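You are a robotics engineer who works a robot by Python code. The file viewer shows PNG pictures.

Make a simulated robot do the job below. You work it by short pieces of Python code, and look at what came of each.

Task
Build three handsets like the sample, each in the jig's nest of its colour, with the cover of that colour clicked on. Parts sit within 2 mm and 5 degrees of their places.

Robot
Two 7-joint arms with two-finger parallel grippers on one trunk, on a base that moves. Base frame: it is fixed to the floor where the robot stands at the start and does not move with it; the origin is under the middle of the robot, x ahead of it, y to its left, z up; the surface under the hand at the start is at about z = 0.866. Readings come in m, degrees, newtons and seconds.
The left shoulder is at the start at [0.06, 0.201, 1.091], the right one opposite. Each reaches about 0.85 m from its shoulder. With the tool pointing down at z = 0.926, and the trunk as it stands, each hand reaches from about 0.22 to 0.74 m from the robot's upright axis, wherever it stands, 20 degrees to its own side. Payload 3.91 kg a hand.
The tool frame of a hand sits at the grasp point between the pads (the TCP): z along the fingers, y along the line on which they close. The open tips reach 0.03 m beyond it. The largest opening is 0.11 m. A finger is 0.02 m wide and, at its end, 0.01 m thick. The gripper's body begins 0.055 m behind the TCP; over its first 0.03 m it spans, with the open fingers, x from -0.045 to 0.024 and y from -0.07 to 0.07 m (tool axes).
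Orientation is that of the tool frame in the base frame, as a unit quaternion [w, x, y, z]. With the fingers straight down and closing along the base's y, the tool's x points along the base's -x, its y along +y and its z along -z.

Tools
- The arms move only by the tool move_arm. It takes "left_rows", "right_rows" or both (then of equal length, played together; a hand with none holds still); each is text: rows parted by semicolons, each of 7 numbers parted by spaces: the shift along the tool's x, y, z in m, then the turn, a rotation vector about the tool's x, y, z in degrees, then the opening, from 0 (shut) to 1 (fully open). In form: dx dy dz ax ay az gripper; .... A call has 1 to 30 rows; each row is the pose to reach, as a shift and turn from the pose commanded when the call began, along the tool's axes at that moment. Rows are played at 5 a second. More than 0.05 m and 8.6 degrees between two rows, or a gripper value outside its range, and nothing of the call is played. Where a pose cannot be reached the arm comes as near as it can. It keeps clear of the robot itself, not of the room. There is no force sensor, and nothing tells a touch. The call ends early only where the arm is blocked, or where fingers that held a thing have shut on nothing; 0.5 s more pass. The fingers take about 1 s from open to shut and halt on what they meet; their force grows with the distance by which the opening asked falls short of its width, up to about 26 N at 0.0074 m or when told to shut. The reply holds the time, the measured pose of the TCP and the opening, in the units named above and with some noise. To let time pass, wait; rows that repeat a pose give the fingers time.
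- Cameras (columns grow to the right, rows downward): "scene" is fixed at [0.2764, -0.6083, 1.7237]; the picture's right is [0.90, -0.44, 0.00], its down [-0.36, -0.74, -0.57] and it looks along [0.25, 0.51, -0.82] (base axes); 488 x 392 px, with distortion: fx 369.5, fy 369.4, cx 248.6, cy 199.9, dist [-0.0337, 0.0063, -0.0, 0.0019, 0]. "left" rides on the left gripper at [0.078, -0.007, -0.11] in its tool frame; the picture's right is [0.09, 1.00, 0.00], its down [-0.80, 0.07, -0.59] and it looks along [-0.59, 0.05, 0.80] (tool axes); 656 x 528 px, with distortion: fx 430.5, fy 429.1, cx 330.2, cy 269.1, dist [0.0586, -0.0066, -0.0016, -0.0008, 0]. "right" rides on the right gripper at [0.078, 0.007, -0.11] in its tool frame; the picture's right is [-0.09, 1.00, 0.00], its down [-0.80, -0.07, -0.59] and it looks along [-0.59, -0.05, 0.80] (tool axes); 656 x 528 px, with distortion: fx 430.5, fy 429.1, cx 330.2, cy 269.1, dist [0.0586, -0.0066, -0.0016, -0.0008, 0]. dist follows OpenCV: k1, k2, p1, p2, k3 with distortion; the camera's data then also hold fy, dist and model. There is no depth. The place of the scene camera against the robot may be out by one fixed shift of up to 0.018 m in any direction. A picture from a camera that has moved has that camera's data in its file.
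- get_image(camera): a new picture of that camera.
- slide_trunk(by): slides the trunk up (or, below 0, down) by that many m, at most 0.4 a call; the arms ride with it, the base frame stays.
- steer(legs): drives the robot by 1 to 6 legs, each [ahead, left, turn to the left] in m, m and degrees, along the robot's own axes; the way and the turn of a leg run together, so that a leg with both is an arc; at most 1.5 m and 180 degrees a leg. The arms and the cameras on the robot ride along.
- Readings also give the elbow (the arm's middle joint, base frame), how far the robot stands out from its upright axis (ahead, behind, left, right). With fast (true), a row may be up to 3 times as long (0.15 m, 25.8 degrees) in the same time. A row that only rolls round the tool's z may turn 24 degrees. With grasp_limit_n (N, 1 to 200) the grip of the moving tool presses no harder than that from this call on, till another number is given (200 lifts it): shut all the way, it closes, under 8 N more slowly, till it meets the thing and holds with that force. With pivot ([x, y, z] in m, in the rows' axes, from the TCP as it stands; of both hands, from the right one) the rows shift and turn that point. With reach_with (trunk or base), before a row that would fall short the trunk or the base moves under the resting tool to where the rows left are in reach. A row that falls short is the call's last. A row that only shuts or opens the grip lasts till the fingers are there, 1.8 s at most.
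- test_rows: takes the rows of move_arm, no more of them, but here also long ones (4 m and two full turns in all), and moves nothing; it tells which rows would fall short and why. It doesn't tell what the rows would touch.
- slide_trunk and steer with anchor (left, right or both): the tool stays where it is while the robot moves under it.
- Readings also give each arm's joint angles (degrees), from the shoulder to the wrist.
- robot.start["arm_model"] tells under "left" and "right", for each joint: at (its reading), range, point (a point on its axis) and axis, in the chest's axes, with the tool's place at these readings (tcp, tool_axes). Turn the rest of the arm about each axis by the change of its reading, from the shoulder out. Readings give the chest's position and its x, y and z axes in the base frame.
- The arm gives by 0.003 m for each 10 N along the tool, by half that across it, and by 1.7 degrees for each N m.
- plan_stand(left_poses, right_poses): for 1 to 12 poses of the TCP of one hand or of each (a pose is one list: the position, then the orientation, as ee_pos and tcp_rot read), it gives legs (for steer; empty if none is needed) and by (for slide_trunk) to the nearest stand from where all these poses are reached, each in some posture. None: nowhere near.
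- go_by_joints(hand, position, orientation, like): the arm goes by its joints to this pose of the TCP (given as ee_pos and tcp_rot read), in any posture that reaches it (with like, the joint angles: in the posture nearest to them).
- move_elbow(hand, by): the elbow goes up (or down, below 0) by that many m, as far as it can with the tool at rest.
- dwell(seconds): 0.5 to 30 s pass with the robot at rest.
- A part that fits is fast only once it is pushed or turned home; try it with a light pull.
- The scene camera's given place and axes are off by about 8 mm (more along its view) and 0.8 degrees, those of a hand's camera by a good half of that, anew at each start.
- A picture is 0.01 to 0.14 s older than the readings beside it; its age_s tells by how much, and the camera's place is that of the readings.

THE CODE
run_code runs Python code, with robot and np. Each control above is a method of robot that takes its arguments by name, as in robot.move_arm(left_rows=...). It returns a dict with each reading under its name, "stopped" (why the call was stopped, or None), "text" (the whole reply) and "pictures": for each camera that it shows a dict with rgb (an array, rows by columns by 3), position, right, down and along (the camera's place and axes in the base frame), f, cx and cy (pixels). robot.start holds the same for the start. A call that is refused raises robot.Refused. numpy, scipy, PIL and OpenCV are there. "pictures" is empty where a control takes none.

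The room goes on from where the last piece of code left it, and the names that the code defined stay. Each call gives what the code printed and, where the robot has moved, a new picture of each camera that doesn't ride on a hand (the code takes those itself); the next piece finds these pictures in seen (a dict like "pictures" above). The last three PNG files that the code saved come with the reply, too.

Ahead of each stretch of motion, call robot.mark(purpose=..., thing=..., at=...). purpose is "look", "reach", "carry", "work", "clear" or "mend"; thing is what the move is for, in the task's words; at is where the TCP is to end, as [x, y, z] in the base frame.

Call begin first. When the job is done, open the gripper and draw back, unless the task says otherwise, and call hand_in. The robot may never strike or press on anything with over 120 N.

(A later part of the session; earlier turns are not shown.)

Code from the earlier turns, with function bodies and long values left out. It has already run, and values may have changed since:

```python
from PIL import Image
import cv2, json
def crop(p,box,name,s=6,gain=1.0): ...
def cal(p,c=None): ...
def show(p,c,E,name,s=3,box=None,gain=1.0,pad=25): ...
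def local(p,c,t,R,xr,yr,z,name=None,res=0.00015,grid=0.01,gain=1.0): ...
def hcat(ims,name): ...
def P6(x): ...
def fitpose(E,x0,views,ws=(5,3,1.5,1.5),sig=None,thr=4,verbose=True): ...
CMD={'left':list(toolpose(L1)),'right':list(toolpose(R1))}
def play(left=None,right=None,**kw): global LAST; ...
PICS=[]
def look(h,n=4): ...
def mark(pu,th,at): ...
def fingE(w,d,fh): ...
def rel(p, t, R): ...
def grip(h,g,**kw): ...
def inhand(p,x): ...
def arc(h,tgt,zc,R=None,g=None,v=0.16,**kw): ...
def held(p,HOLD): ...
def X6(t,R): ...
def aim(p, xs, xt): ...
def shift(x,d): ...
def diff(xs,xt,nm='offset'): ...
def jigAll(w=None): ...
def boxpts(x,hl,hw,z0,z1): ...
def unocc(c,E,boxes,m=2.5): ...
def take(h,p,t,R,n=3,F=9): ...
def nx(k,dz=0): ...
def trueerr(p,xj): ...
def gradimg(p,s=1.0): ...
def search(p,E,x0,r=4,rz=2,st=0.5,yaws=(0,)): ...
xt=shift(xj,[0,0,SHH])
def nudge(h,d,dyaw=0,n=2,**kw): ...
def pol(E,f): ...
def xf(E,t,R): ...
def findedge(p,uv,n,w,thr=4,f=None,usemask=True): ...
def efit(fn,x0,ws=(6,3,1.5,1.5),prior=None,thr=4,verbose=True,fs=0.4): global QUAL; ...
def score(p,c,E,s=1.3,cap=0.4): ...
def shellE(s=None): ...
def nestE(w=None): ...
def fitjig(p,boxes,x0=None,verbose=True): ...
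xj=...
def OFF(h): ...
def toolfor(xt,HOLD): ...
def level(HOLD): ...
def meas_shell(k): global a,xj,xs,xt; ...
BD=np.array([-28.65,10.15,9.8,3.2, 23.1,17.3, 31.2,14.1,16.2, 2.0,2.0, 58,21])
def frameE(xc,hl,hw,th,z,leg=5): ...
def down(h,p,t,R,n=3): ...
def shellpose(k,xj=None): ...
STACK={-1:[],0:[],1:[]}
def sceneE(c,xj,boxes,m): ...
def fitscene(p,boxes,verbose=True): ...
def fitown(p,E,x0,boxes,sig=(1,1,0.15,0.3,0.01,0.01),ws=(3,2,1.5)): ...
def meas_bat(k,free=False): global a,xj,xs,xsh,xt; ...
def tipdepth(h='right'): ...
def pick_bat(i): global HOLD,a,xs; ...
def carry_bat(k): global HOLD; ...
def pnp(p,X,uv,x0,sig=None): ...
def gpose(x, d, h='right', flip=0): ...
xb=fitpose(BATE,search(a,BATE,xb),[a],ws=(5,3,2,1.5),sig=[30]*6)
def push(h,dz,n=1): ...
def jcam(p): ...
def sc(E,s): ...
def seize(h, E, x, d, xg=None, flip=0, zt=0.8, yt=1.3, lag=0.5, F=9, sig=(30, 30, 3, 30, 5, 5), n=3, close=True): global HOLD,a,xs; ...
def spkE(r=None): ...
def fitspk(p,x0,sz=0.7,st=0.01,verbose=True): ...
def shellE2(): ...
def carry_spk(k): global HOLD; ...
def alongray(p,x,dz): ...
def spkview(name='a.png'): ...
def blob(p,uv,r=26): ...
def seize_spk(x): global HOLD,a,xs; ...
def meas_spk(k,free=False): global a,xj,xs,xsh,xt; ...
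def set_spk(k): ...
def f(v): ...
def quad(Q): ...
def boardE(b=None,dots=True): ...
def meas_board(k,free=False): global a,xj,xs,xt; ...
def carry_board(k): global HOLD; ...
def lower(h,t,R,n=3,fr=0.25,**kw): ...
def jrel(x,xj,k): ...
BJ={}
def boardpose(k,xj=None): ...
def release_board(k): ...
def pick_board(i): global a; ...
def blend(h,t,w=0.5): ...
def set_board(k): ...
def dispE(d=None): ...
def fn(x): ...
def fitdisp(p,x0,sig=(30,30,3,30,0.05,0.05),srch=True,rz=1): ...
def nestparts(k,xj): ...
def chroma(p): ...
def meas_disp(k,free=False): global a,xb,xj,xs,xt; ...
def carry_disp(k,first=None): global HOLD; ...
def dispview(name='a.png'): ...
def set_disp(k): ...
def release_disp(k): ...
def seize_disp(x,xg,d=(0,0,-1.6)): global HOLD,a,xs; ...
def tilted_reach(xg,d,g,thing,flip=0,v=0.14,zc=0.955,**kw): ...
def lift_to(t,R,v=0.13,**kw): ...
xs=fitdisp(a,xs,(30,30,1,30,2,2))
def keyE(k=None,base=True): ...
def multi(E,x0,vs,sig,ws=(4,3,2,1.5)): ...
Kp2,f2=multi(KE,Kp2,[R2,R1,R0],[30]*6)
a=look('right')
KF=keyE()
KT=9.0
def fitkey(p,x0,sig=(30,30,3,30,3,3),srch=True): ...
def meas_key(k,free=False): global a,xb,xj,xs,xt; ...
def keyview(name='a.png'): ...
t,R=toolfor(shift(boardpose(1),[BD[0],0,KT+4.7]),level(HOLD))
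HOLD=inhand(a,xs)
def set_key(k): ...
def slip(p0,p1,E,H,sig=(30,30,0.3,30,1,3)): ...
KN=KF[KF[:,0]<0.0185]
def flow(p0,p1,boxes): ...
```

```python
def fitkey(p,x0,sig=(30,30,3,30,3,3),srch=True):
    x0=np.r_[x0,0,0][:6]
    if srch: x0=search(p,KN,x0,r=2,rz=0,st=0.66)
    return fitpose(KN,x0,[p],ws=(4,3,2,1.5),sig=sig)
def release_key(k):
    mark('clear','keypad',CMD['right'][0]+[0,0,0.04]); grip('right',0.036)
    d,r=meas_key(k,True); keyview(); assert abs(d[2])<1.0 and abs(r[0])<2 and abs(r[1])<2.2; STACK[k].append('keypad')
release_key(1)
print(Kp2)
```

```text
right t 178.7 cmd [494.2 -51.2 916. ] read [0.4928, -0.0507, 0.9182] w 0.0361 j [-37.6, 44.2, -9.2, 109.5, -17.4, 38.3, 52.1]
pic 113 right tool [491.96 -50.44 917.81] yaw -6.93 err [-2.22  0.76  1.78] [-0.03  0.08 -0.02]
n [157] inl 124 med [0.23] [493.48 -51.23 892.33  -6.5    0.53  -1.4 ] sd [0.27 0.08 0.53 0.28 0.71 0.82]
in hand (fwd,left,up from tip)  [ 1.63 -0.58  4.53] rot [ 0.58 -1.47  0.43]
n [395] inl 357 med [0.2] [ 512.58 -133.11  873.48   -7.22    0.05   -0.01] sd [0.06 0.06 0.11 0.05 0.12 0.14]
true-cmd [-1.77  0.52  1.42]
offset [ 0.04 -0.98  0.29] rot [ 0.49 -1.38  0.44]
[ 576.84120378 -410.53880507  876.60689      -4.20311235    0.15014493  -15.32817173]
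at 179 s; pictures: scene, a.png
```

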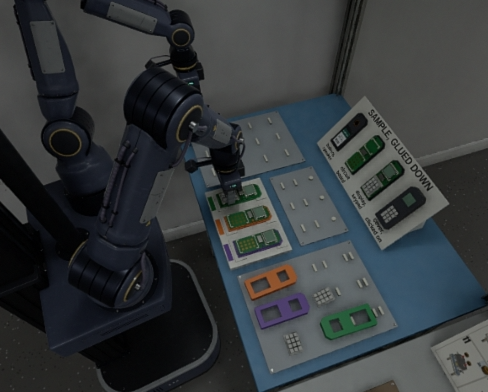

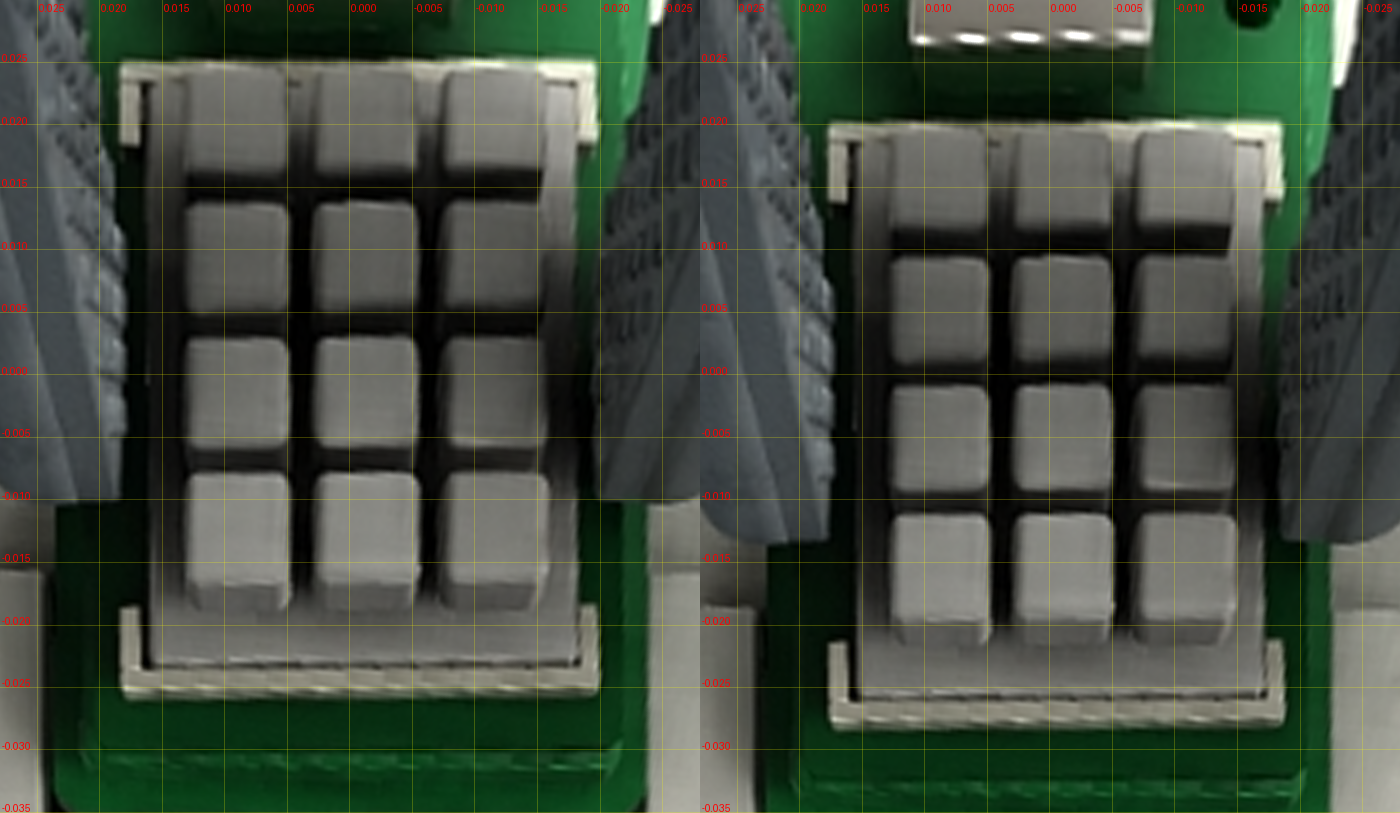

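```python
FE=boardE(dots=False)
def ownboard(k,B):
    global xb
    xb=fitown(a,FE[FE[:,0]<0.017],boardpose(k,xj),B,sig=(1,1,0.1,0.2,0.01,0.01)); BJ[k]=jrel(xb,xj,k)
ownboard(1,[boxpts(xs,20,14,-7,0)]); print(BJ)
tilted_reach(Kp2,[0,0,8.6],0.036,'keypad')
a=look('right'); xk=fitpose(KF,search(a,KF,Kp2,r=4,rz=2,st=0.8),[a],ws=(5,3,2,1.5),sig=(30,30,3,30,3,3)); inhand(a,xk); show(a,cal(a),xf(KF,*P6(xk)),'a.png'); Image.fromarray(a['rgb']).save('b.png')
```

```text
n [72] inl 65 med [0.18] [521.91 -54.35 883.04  -6.86   0.05  -0.01] sd [0.09 0.13 0.1  0.15 0.01 0.01]
own vs stored [-0.01 -0.65 -0.  ] rot [0.   0.   0.08]
{-1: array([0.29626924, 0.76716584, 0.0880831 ]), 0: array([-0.38013917,  0.46605144, -0.09867509]), 1: array([-0.64393154, -0.67926173,  0.35389818])}
right t 183.0 cmd [ 568.4 -410.4  911.7] read [0.567, -0.4105, 0.914] w 0.0361 j [13.1, 28.0, -13.0, 108.2, -16.7, 22.5, -7.6]
pic 114 right tool [ 567.25 -411.27  913.56] yaw -4.41 err [-1.1  -0.88  1.82] [-0.11  0.16 -0.22]
n [184] inl 146 med [0.26] [ 577.81 -411.15  878.75   -4.56   -1.2   -16.44] sd [0.43 0.09 0.5  0.33 0.65 0.62]
in hand (fwd,left,up from tip)  [ 1.03  0.92 -6.34] rot [-1.25 -1.26  0.02]
at 183 s; pictures: scene, a.png, b.png
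```

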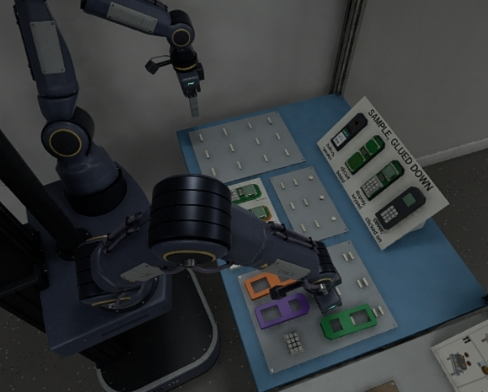

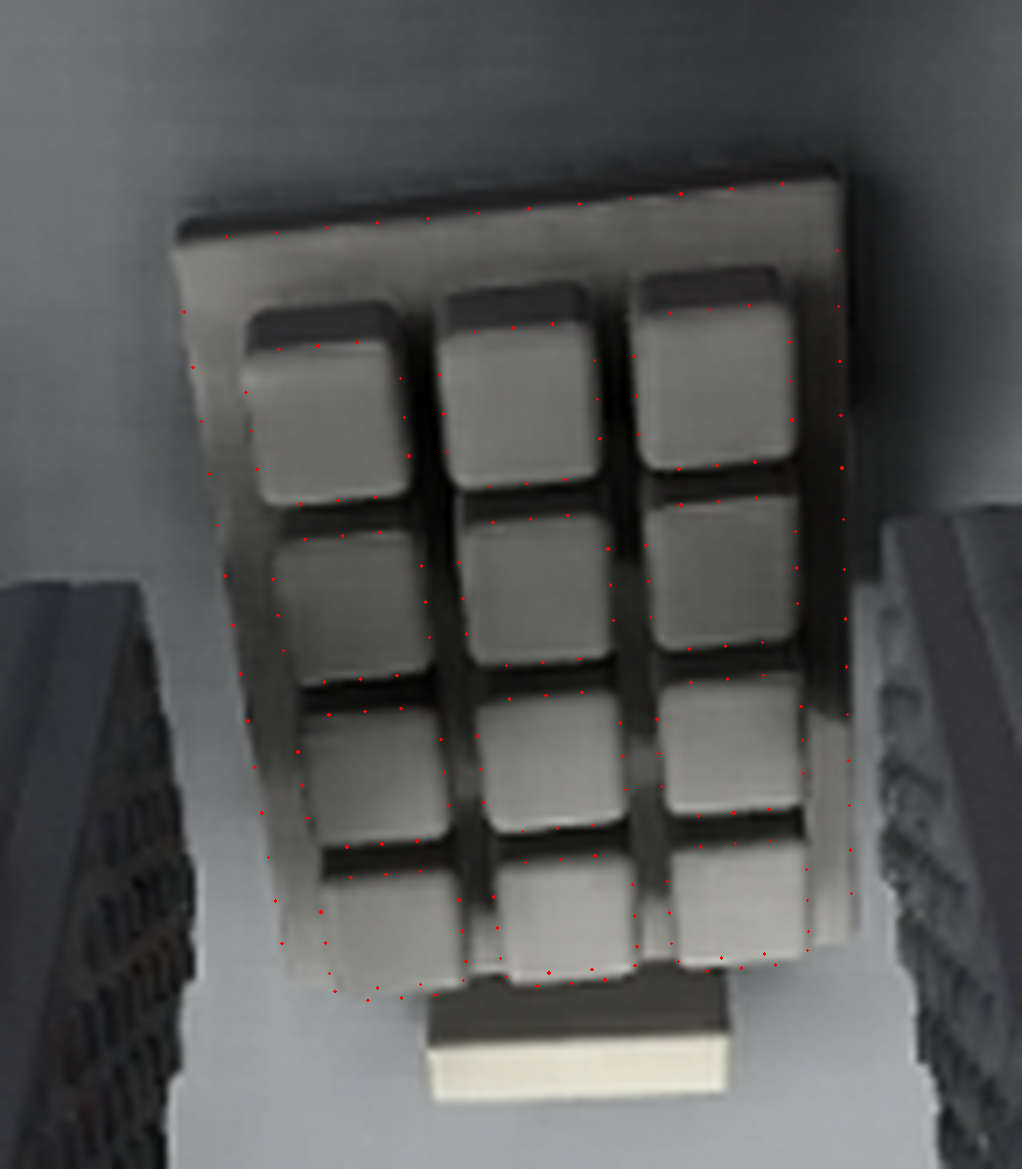

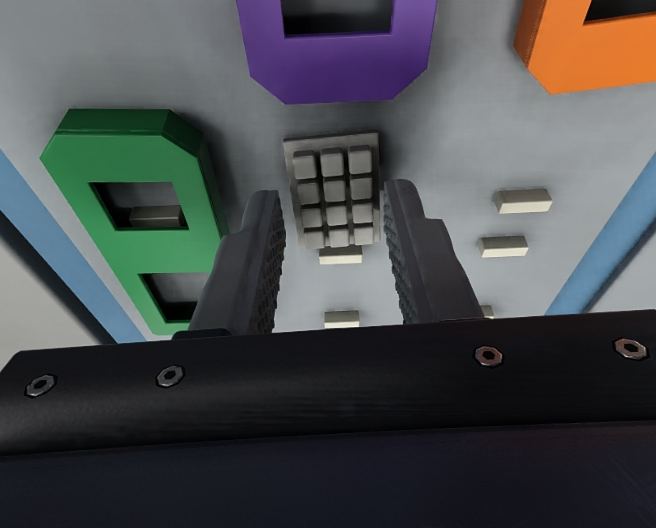

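```python
xg=xk.copy(); xg[4]=0; xg[5]=-15.4
seize('right',KF,xk,[0,0,-3.4],xg=xg,sig=(30,30,3,30,3,3)); show(a,cal(a),xf(KF,*P6(xs)),'a.png')
```

```text
right t 184.0 cmd [ 572.  -409.7  902.1] read [0.5702, -0.4102, 0.9046] w 0.0361 j [13.1, 29.7, -13.3, 108.0, -16.8, 20.7, -7.1]
pic 115 right tool [ 569.98 -409.    902.7 ] yaw -4.37 err [-2.02  0.72  0.61] [-0.13  0.03 -0.05]
n [174] inl 134 med [0.22] [ 576.74 -409.81  877.27   -4.48   -1.01  -16.18] sd [0.39 0.08 0.43 0.35 0.66 0.52]
in hand (fwd,left,up from tip)  [-0.25 -0.28  3.67] rot [-1.01 -0.65  0.03]
tip error (tool axes) [ 0.21 -0.34 -0.27]
right t 185.3 cmd [ 572.  -409.7  902.1] read [0.5698, -0.4106, 0.9051] w 0.0336 j [13.1, 29.6, -13.2, 107.9, -16.8, 21.0, -7.2]
pic 116 right tool [ 568.68 -408.93  904.45] yaw -4.32 err [-3.32  0.78  2.36] [-0.1   0.11  0.02]
n [168] inl 132 med [0.22] [ 575.52 -409.83  879.08   -4.52    0.07  -16.09] sd [0.4  0.08 0.45 0.43 0.79 0.52]
in hand (fwd,left,up from tip)  [-0.12 -0.39  3.71] rot [-0.01 -0.64 -0.21]
at 185 s; pictures: scene, a.png
```

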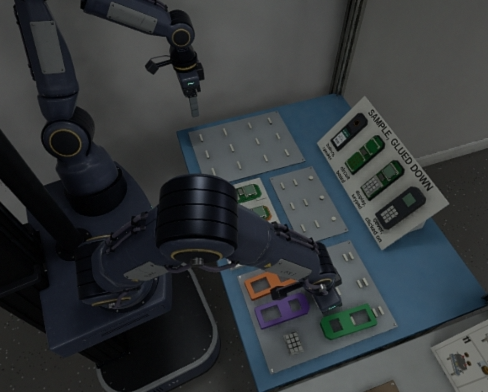

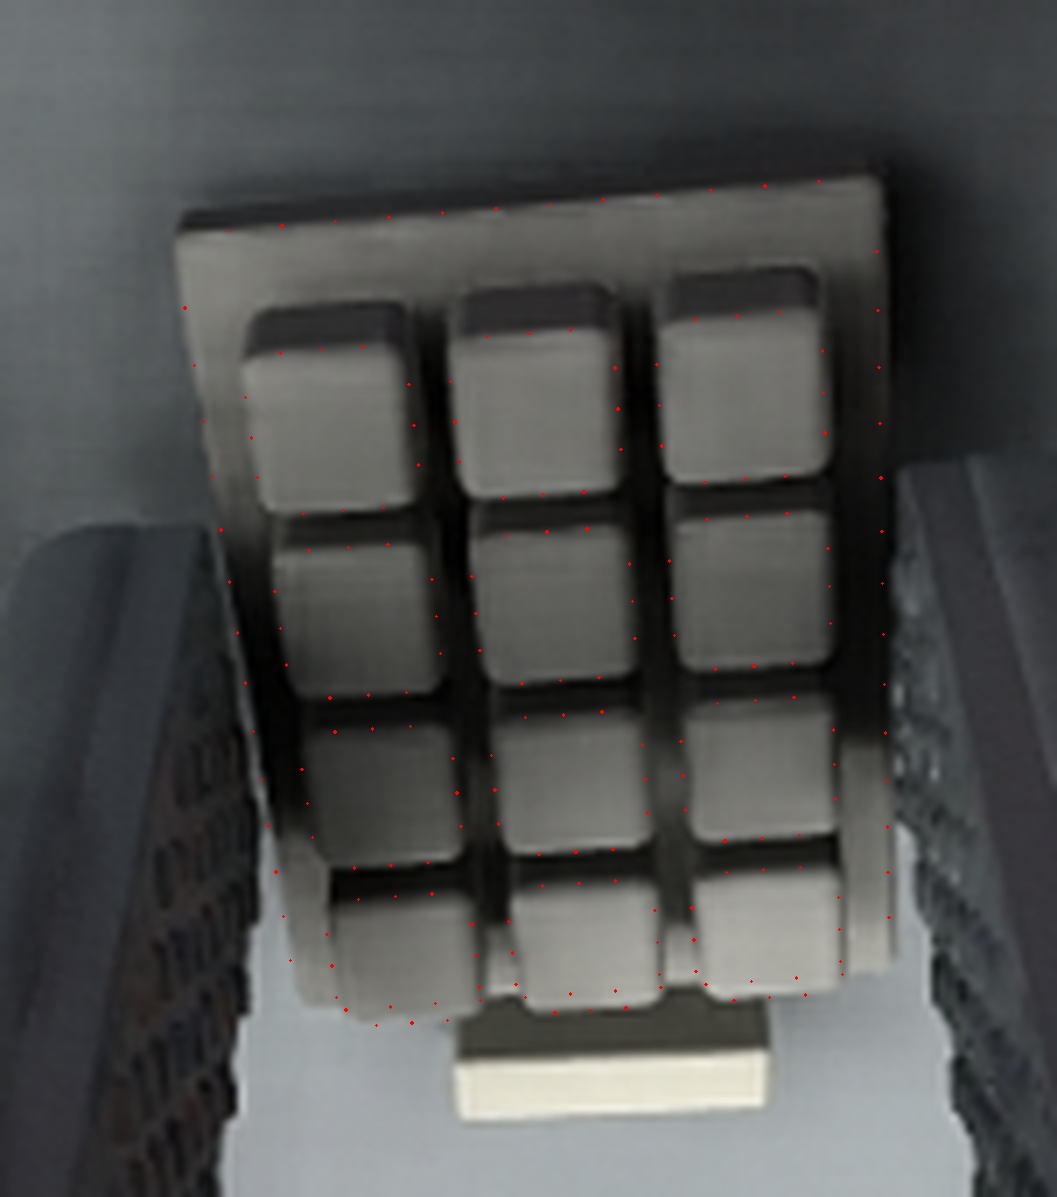

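```python
print(LAST['text'])
r=robot.get_image(camera='right'); print(r['text'][:1500])
a2=look('right'); flow(PICS[115],PICS[116],[(290,155,370,195),(295,200,370,225),(300,222,370,250)]); flow(PICS[116],a2,[(290,155,370,195),(295,200,370,225),(300,222,370,250),(240,180,285,260),(385,170,430,260)])
for i,p in enumerate((PICS[115],a2)): crop(p,(250,140,420,280),f'c{i}.png',5,1.8)
hcat([Image.open(f'c{i}.png') for i in(0,1)],'a.png')
```

```text
t: 185.3
left_ee_pos: [0.5001, 0.2101, 1.0402]
left_tcp_rot: [0.0, 0.066, 0.998, 0.0]
left_grip_width: 0.0802
left_joint angles: [-10.4, 11.7, -10.8, 111.5, -20.9, 58.6, 3.7]
left_elbow: [0.2343, 0.2642, 1.4087]
right_ee_pos: [0.5698, -0.4106, 0.9051]
right_tcp_rot: [0.134, 0.038, 0.99, -0.005]
right_grip_width: 0.0336
right_joint angles: [13.1, 29.6, -13.2, 107.9, -16.8, 21.0, -7.2]
right_elbow: [0.3283, -0.3789, 1.354]
right joints allow a turn about the tool's z of: [250.0, -200.0]
trunk travel left (down, up): [-0.535, 0.055]
robot x, y, heading: [0.1098, -0.0408, 0.2]
stands out: [0.491, 0.287, 0.366, 0.427]
chest position: [0.1088, -0.0399, 1.0915]
chest axes: [[1.0, 0.0, -0.0016], [0.0, 1.0, 0.0003], [0.0016, -0.0003, 1.0]]
taken
pic 117 right tool [ 568.68 -408.93  904.45] yaw -4.32 err [-3.32  0.78  2.36] [-0.1   0.11  0.02]
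(290, 155) [0.02 0.42] 0.989
(295, 200) [-0.04  0.49] 0.986
(300, 222) [-0.17  0.54] 0.988
(290, 155) [-0. -0.] 1.0
(295, 200) [-0.  0.] 1.0
(300, 222) [ 0.   -0.01] 1.0
(240, 180) [ 0.01 -0.01] 0.999
(385, 170) [-0.   -0.01] 1.0
at 185 s; pictures: c0.png, c1.png, a.png
```

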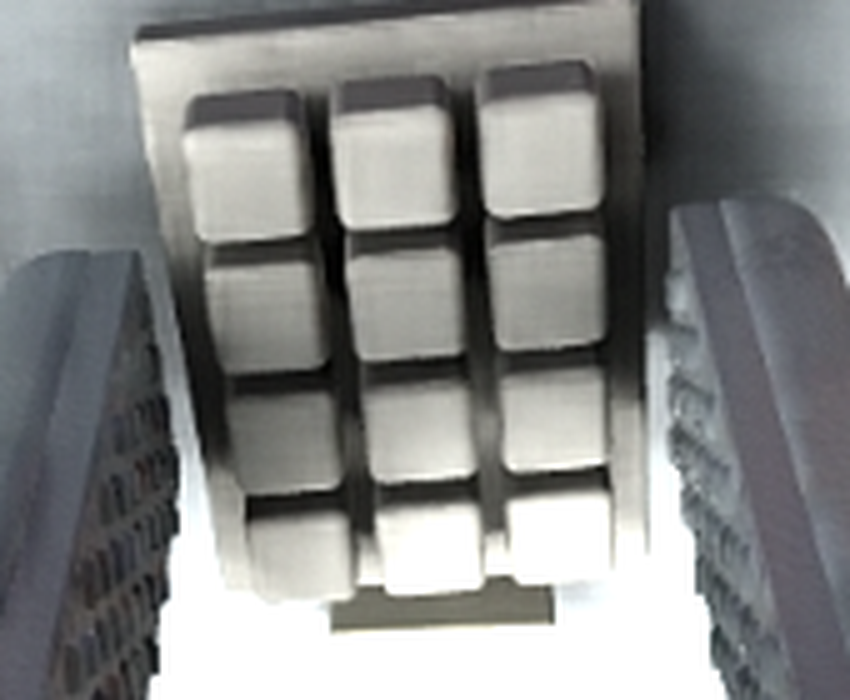

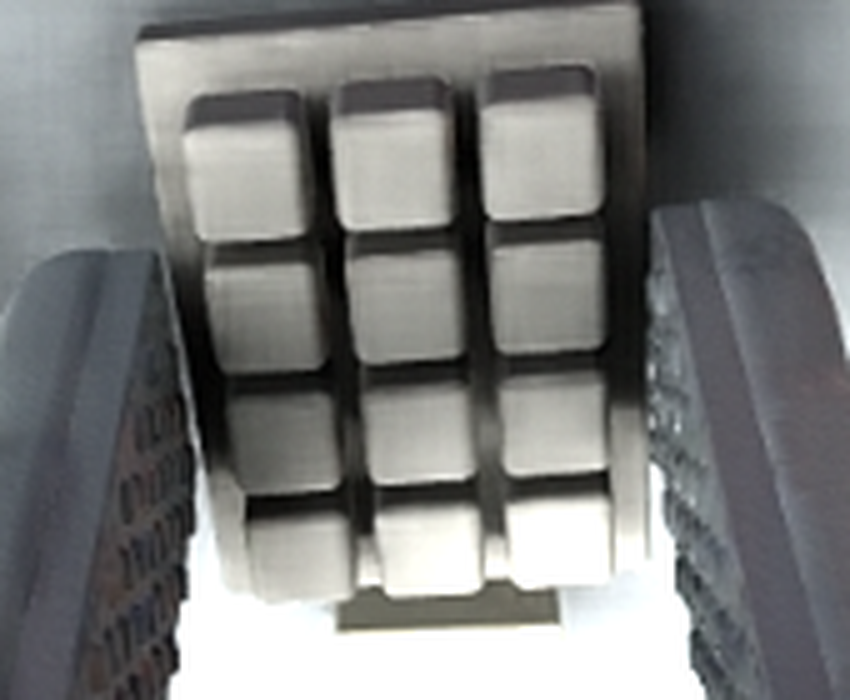

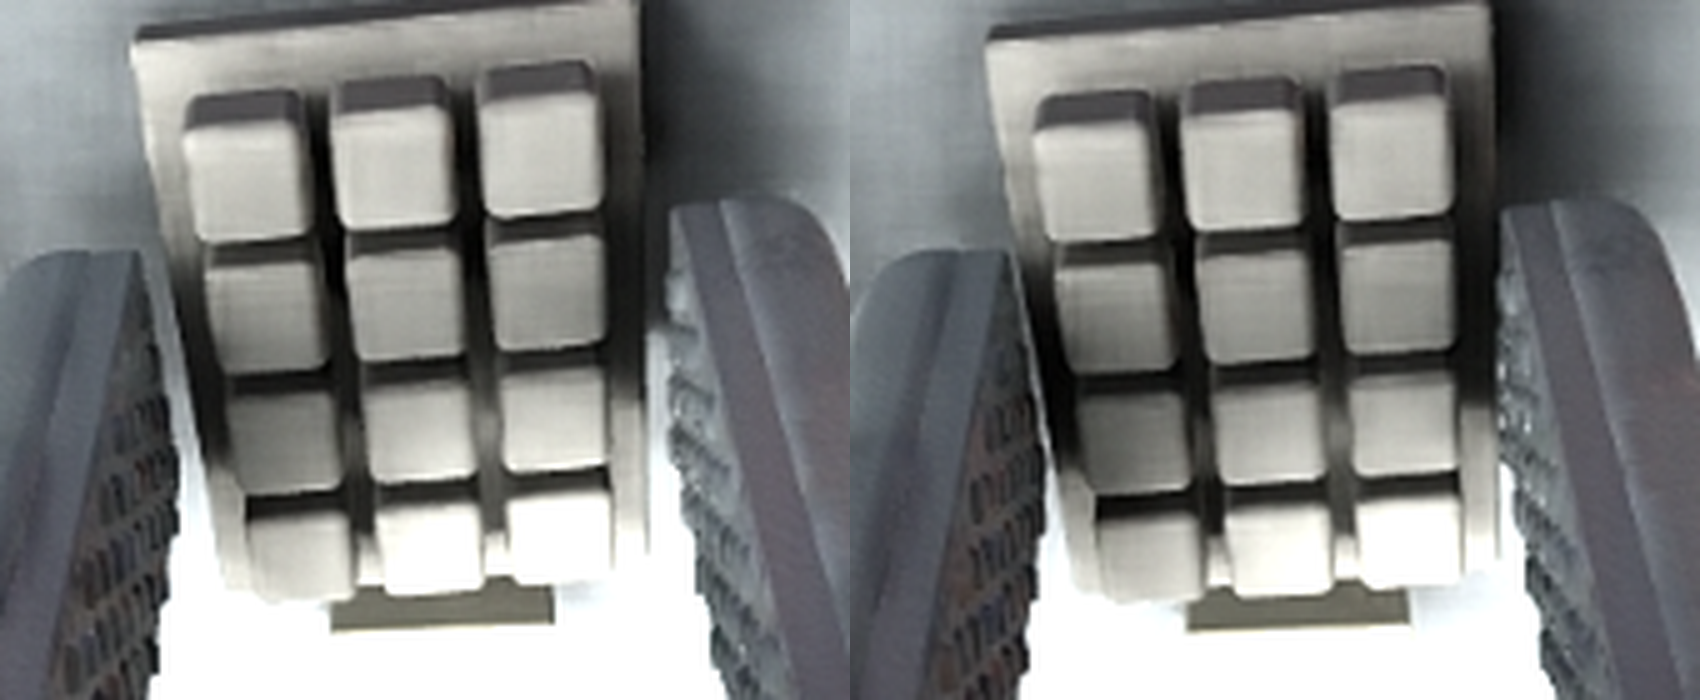

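```python
p0,R0_=CMD['right']; tn=p0-R0_[:,2]*0.0014
mark('mend','keypad',tn+OFF('right'))
grip('right',0.037); play(right=[(tn,R0_,0.037)])
a=look('right'); xs=fitkey(a,held(a,HOLD)); HOLD=inhand(a,xs)
if 1.5<30-HOLD[0][2]*1e3<3.1:
    grip('right',0,grasp_limit_n=9); a=look('right'); xs=fitkey(a,held(a,HOLD)); HOLD=inhand(a,xs)
show(a,cal(a),xf(KF,*P6(xs)),'a.png')
```

```text
right t 186.1 cmd [ 572.  -409.7  902.1] read [0.5697, -0.4104, 0.9053] w 0.0364 j [13.1, 29.7, -13.2, 107.8, -16.8, 21.2, -7.2]
right t 186.6 cmd [ 571.6 -409.7  903.4] read [0.5702, -0.4099, 0.9062] w 0.0364 j [13.0, 29.5, -13.2, 107.8, -16.8, 21.4, -7.2]
pic 118 right tool [ 570.95 -408.89  907.02] yaw -4.48 err [-0.68  0.8   3.58] [-0.03  0.17 -0.13]
n [161] inl 129 med [0.21] [ 577.56 -409.78  880.22   -4.25   -0.1   -16.27] sd [0.39 0.07 0.44 0.34 0.66 0.77]
in hand (fwd,left,up from tip)  [-0.69 -0.41  2.39] rot [-0.13 -0.89  0.24]
right t 187.9 cmd [ 571.6 -409.7  903.4] read [0.5698, -0.4098, 0.9062] w 0.0272 j [12.8, 29.4, -13.5, 108.0, -16.9, 21.1, -6.9]
pic 119 right tool [ 570.44 -409.26  905.26] yaw -4.45 err [-1.19  0.43  1.82] [-0.15  0.11 -0.12]
n [131] inl 104 med [0.22] [ 577.34 -410.07  878.55   -4.54   -0.52  -16.5 ] sd [0.46 0.1  0.52 0.47 0.92 0.83]
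in hand (fwd,left,up from tip)  [-0.42 -0.25  2.4 ] rot [-0.51 -1.05 -0.02]
at 188 s; pictures: scene, a.png
```

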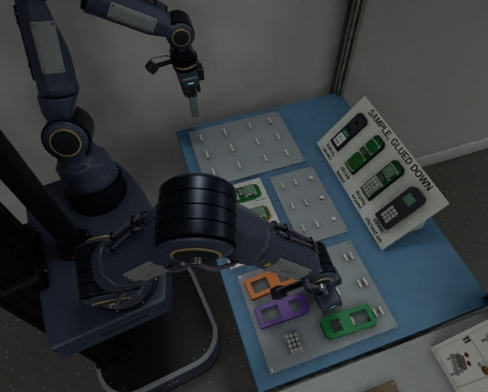

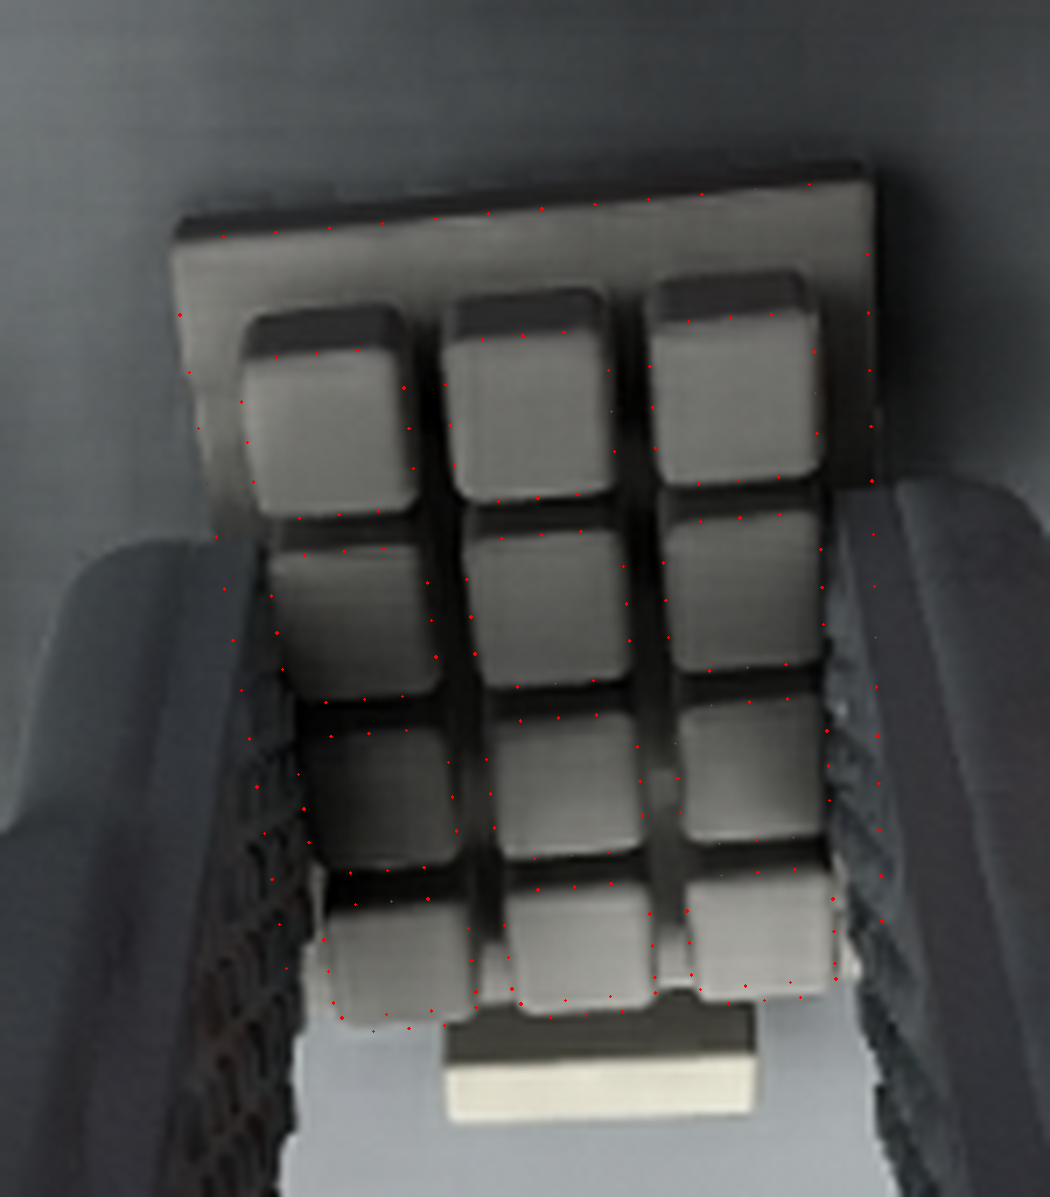

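```python
def meas_key(k,free=False):
    global a,xs,xj,xt,xb
    a=look('right'); x0=held(a,HOLD)
    xs=fitkey(a,x0,(30,30,3,30,3,3) if free else (30,30,0.5,30,1,1),srch=free); inhand(a,xs); B=[boxpts(xs,23,17,-9,-7),boxpts(xs,20,14,-7,0)]
    xj=fitscene(a,B); ownboard(k,B)
    xt=shift(xb,[BD[0],0,KT]); return diff(xs,xt)
t,R=toolfor(shift(boardpose(0),[BD[0],0,KT+4.7]),level(HOLD)); mark('carry','keypad',t-[0,0,0.0047])
lift_to(t,R); meas_key(0,True); HOLD=inhand(a,xs)
show(a,cal(a),np.vstack([xf(KF,*P6(xs)),a['E']]),'b.png',5,(220,90,440,320),1.4)
```

```text
right t 191.2 cmd [ 486.4 -129.5  921.9] read [0.4843, -0.1291, 0.9243] w 0.0272 j [-32.0, 36.1, -13.8, 117.9, -19.2, 35.3, 44.0]
pic 120 right tool [ 484.69 -129.54  924.72] yaw -7.39 err [-1.66 -0.01  2.85] [-0.23 -0.11 -0.03]
n [127] inl 107 med [0.18] [ 483.95 -129.75  897.78   -7.35   -0.5    -0.82] sd [0.28 0.09 0.58 0.36 0.98 0.83]
in hand (fwd,left,up from tip)  [-0.77 -0.21  3.07] rot [-0.28 -0.68  0.03]
n [477] inl 428 med [0.2] [ 513.34 -134.01  873.98   -7.44    0.14   -0.23] sd [0.04 0.05 0.09 0.03 0.07 0.11]
true-cmd [-1.86  0.6   2.16]
n [50] inl 48 med [0.21] [ 513.16 -133.21  883.49   -7.56    0.14   -0.23] sd [0.1  0.2  0.1  0.18 0.01 0.01]
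own vs stored [0.13 0.32 0.01] rot [-0.   -0.   -0.02]
offset [-0.7  -0.38  5.42] rot [-0.63 -0.59  0.21]
in hand (fwd,left,up from tip)  [-0.77 -0.21  3.07] rot [-0.28 -0.68  0.03]
at 191 s; pictures: scene, b.png
```

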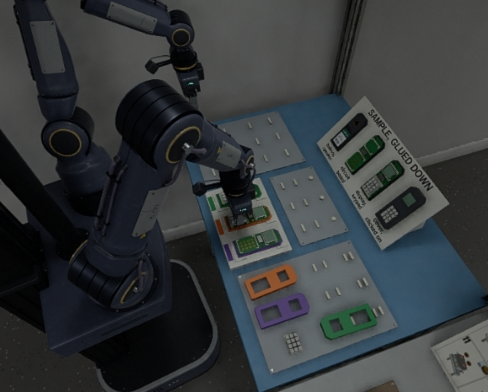

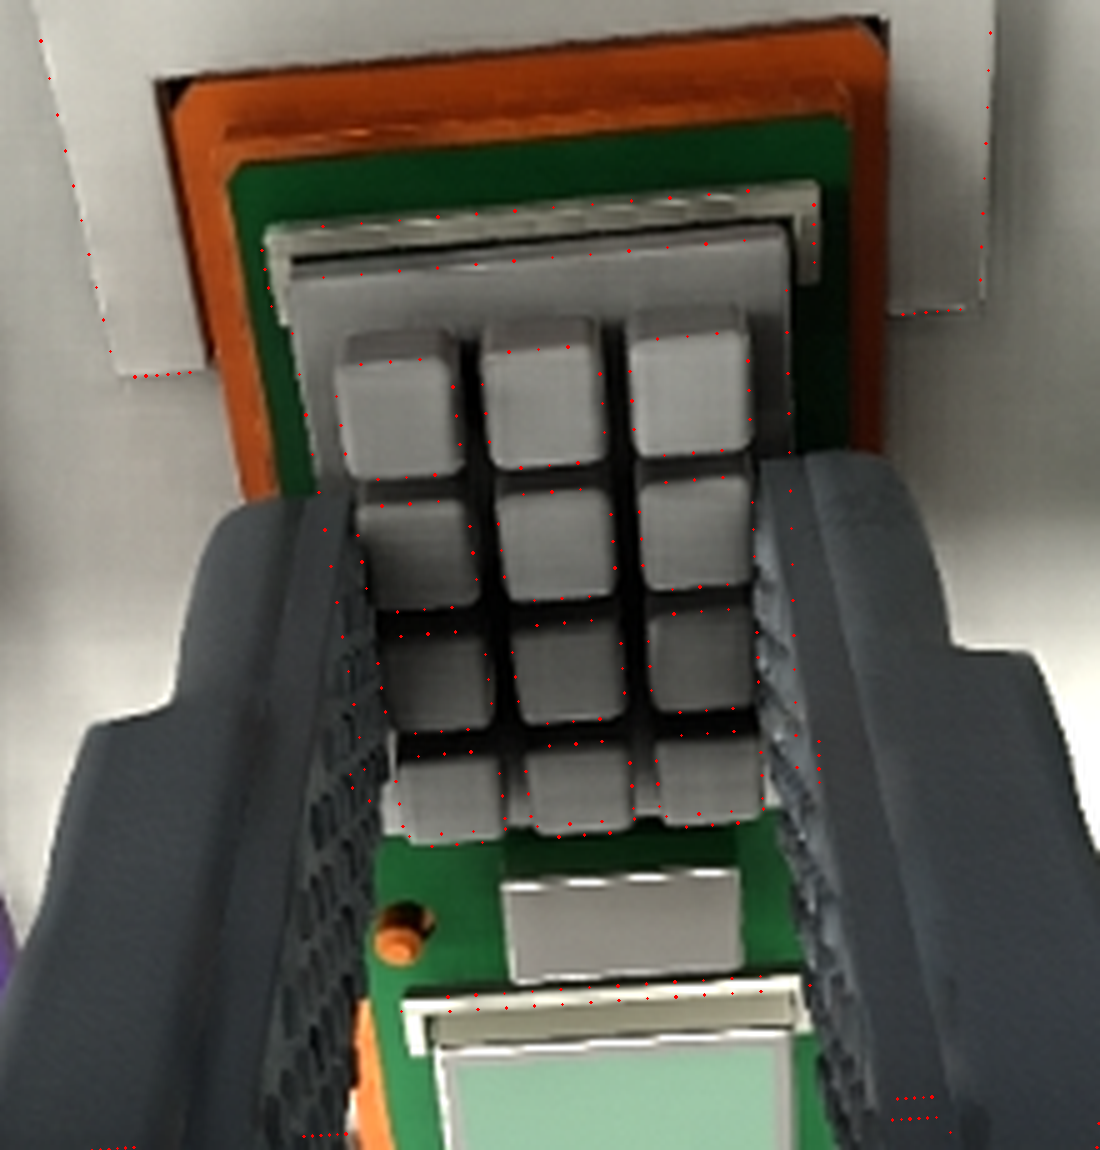

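```python
p_=a; set_key(0); flow(p_,a,[(290,160,370,200),(295,200,370,225),(300,222,370,248)])
```

```text
right t 192.1 cmd [ 487.1 -129.2  916.3] read [0.4853, -0.1281, 0.9212] w 0.0273 j [-32.0, 36.7, -13.9, 117.7, -19.2, 34.7, 44.1]
pic 121 right tool [ 486.16 -127.18  920.06] yaw -7.33 err [-0.91  2.06  3.8 ] [-0.08 -0.4   0.23]
n [125] inl 100 med [0.15] [ 485.52 -127.37  893.14   -7.42   -0.15   -1.12] sd [0.19 0.08 0.38 0.33 0.71 0.64]
in hand (fwd,left,up from tip)  [-0.79 -0.26  3.09] rot [-0.12 -0.71 -0.08]
n [483] inl 448 med [0.19] [ 513.44 -132.91  871.88   -7.4     0.15   -0.24] sd [0.04 0.05 0.09 0.03 0.07 0.1 ]
true-cmd [-1.21  1.6   5.2 ]
n [57] inl 56 med [0.18] [ 513.28 -132.03  881.39   -7.52    0.15   -0.24] sd [0.09 0.21 0.1  0.18 0.01 0.01]
own vs stored [0.02 0.08 0.  ] rot [-0.  0. -0.]
offset [0.57 1.02 2.87] rot [-0.29 -0.87  0.1 ]
(290, 160) [-0.07 -0.06] 0.997
(295, 200) [-0.1   0.09] 0.997
(300, 222) [-0.16  0.18] 0.994
at 192 s; pictures: scene, a.png, b.png
```

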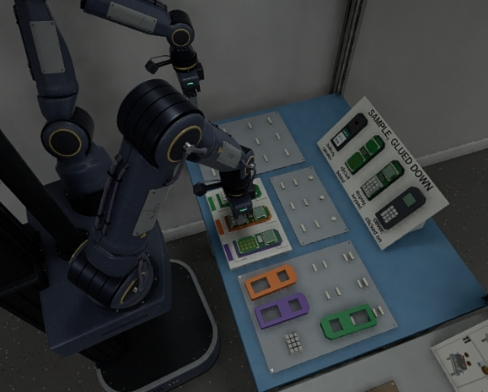

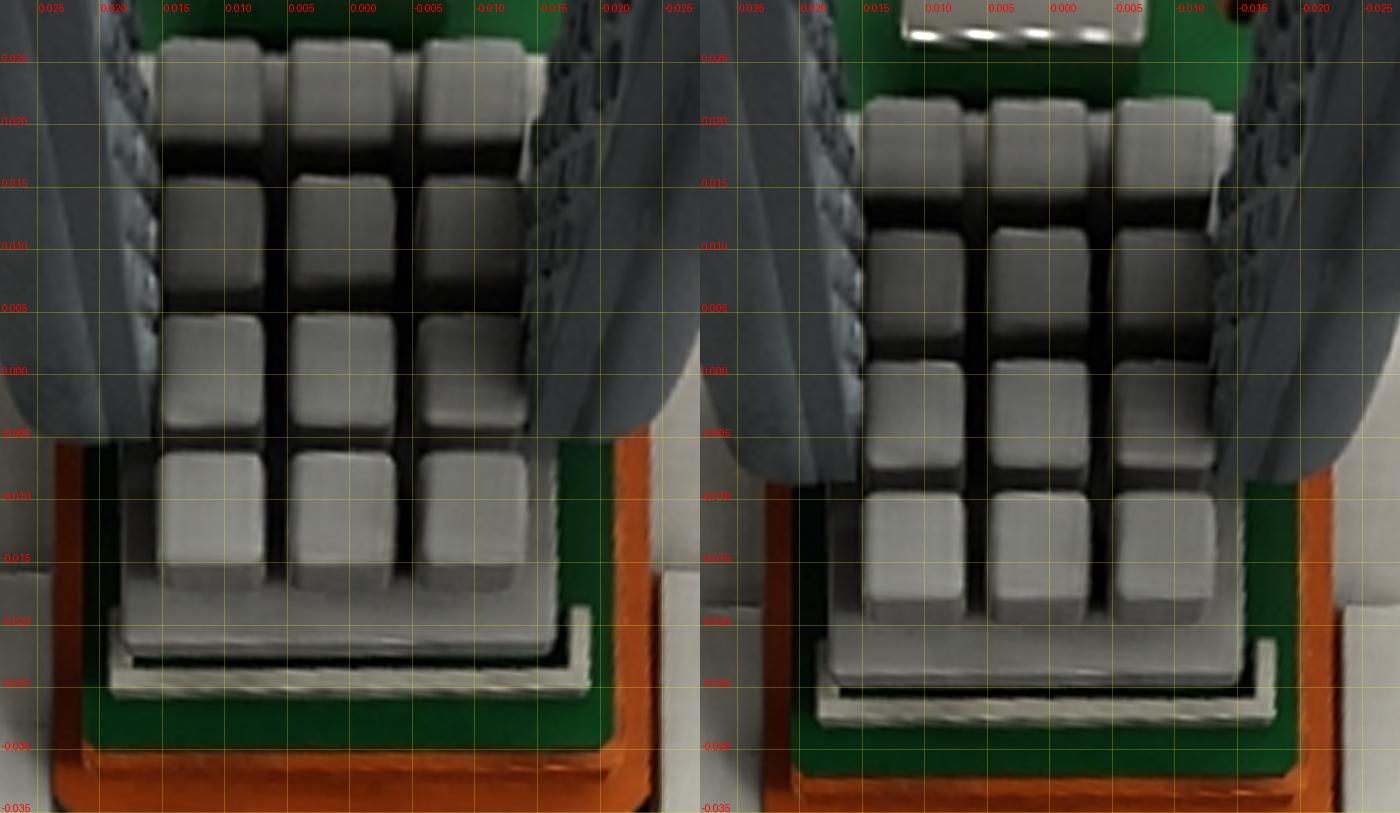

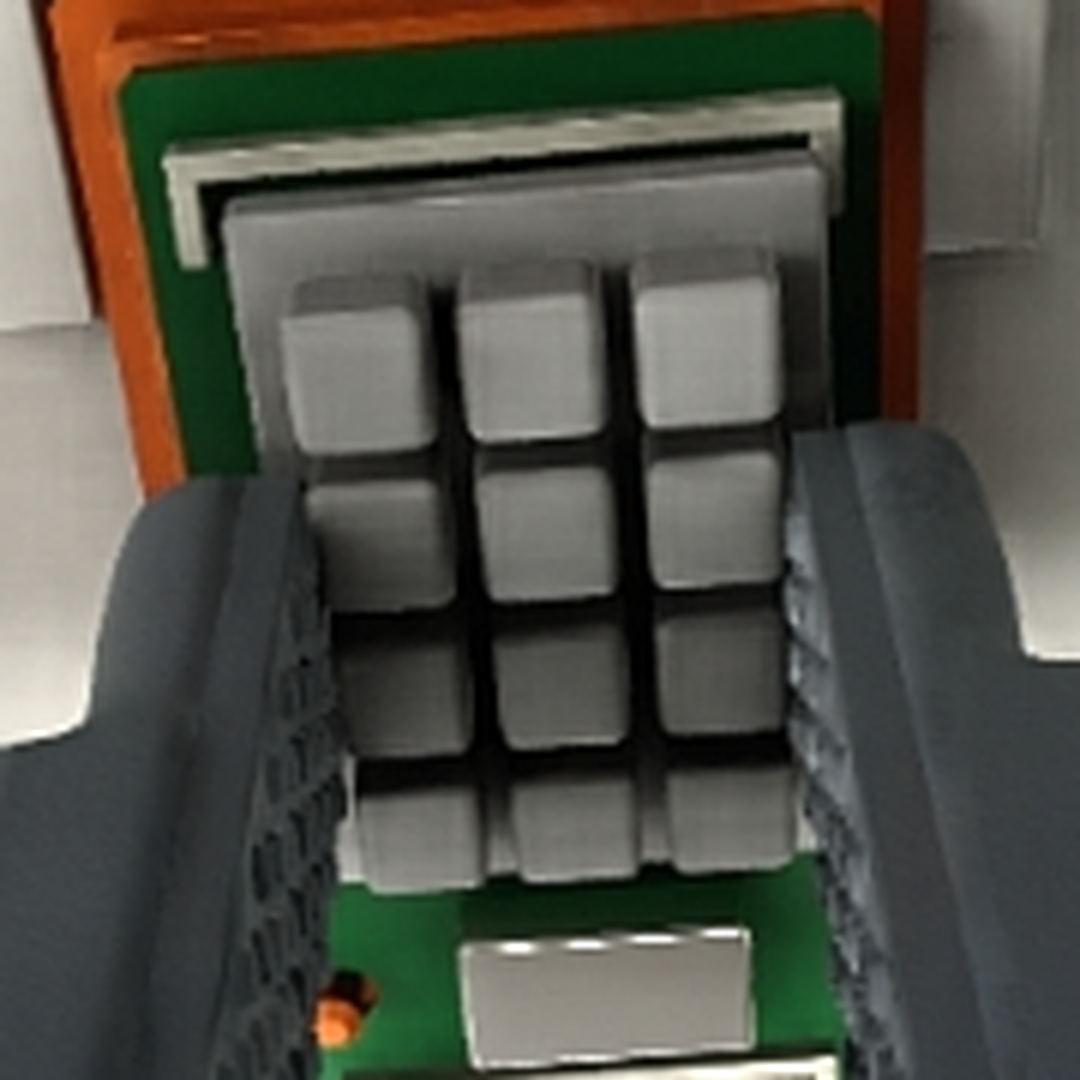

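```python
mark('mend','keypad',CMD['right'][0]+OFF('right')+[-0.0008,-0.0009,0])
nudge('right',[-0.7,-0.9,2.5],n=2); meas_key(0); keyview(); crop(a,(240,110,420,290),'b.png',6,1.5)
```

```text
right t 192.7 cmd [ 486.3 -130.   918.8] read [0.4839, -0.1286, 0.9193] w 0.0272 j [-31.9, 36.6, -13.9, 117.9, -19.2, 34.7, 44.0]
pic 122 right tool [ 485.54 -129.11  921.36] yaw -7.29 err [-0.72  0.93  2.6 ] [-0.33 -0.12  0.27]
n [126] inl 98 med [0.16] [ 484.83 -129.4   894.43   -7.4    -0.35   -1.06] sd [0.19 0.08 0.38 0.32 0.71 0.64]
in hand (fwd,left,up from tip)  [-0.74 -0.23  3.07] rot [-0.03 -0.9  -0.11]
n [466] inl 417 med [0.2] [ 513.57 -133.88  874.09   -7.36   -0.01   -0.16] sd [0.05 0.05 0.1  0.04 0.08 0.12]
true-cmd [-1.23  1.34  1.76]
n [45] inl 43 med [0.18] [ 513.47 -132.91  883.59   -7.49   -0.01   -0.16] sd [0.1  0.19 0.1  0.17 0.01 0.01]
own vs stored [ 0.04  0.08 -0.  ] rot [-0.    0.   -0.02]
offset [-0.18 -0.26  1.91] rot [-0.34 -0.91  0.1 ]
at 193 s; pictures: scene, a.png, b.png
```

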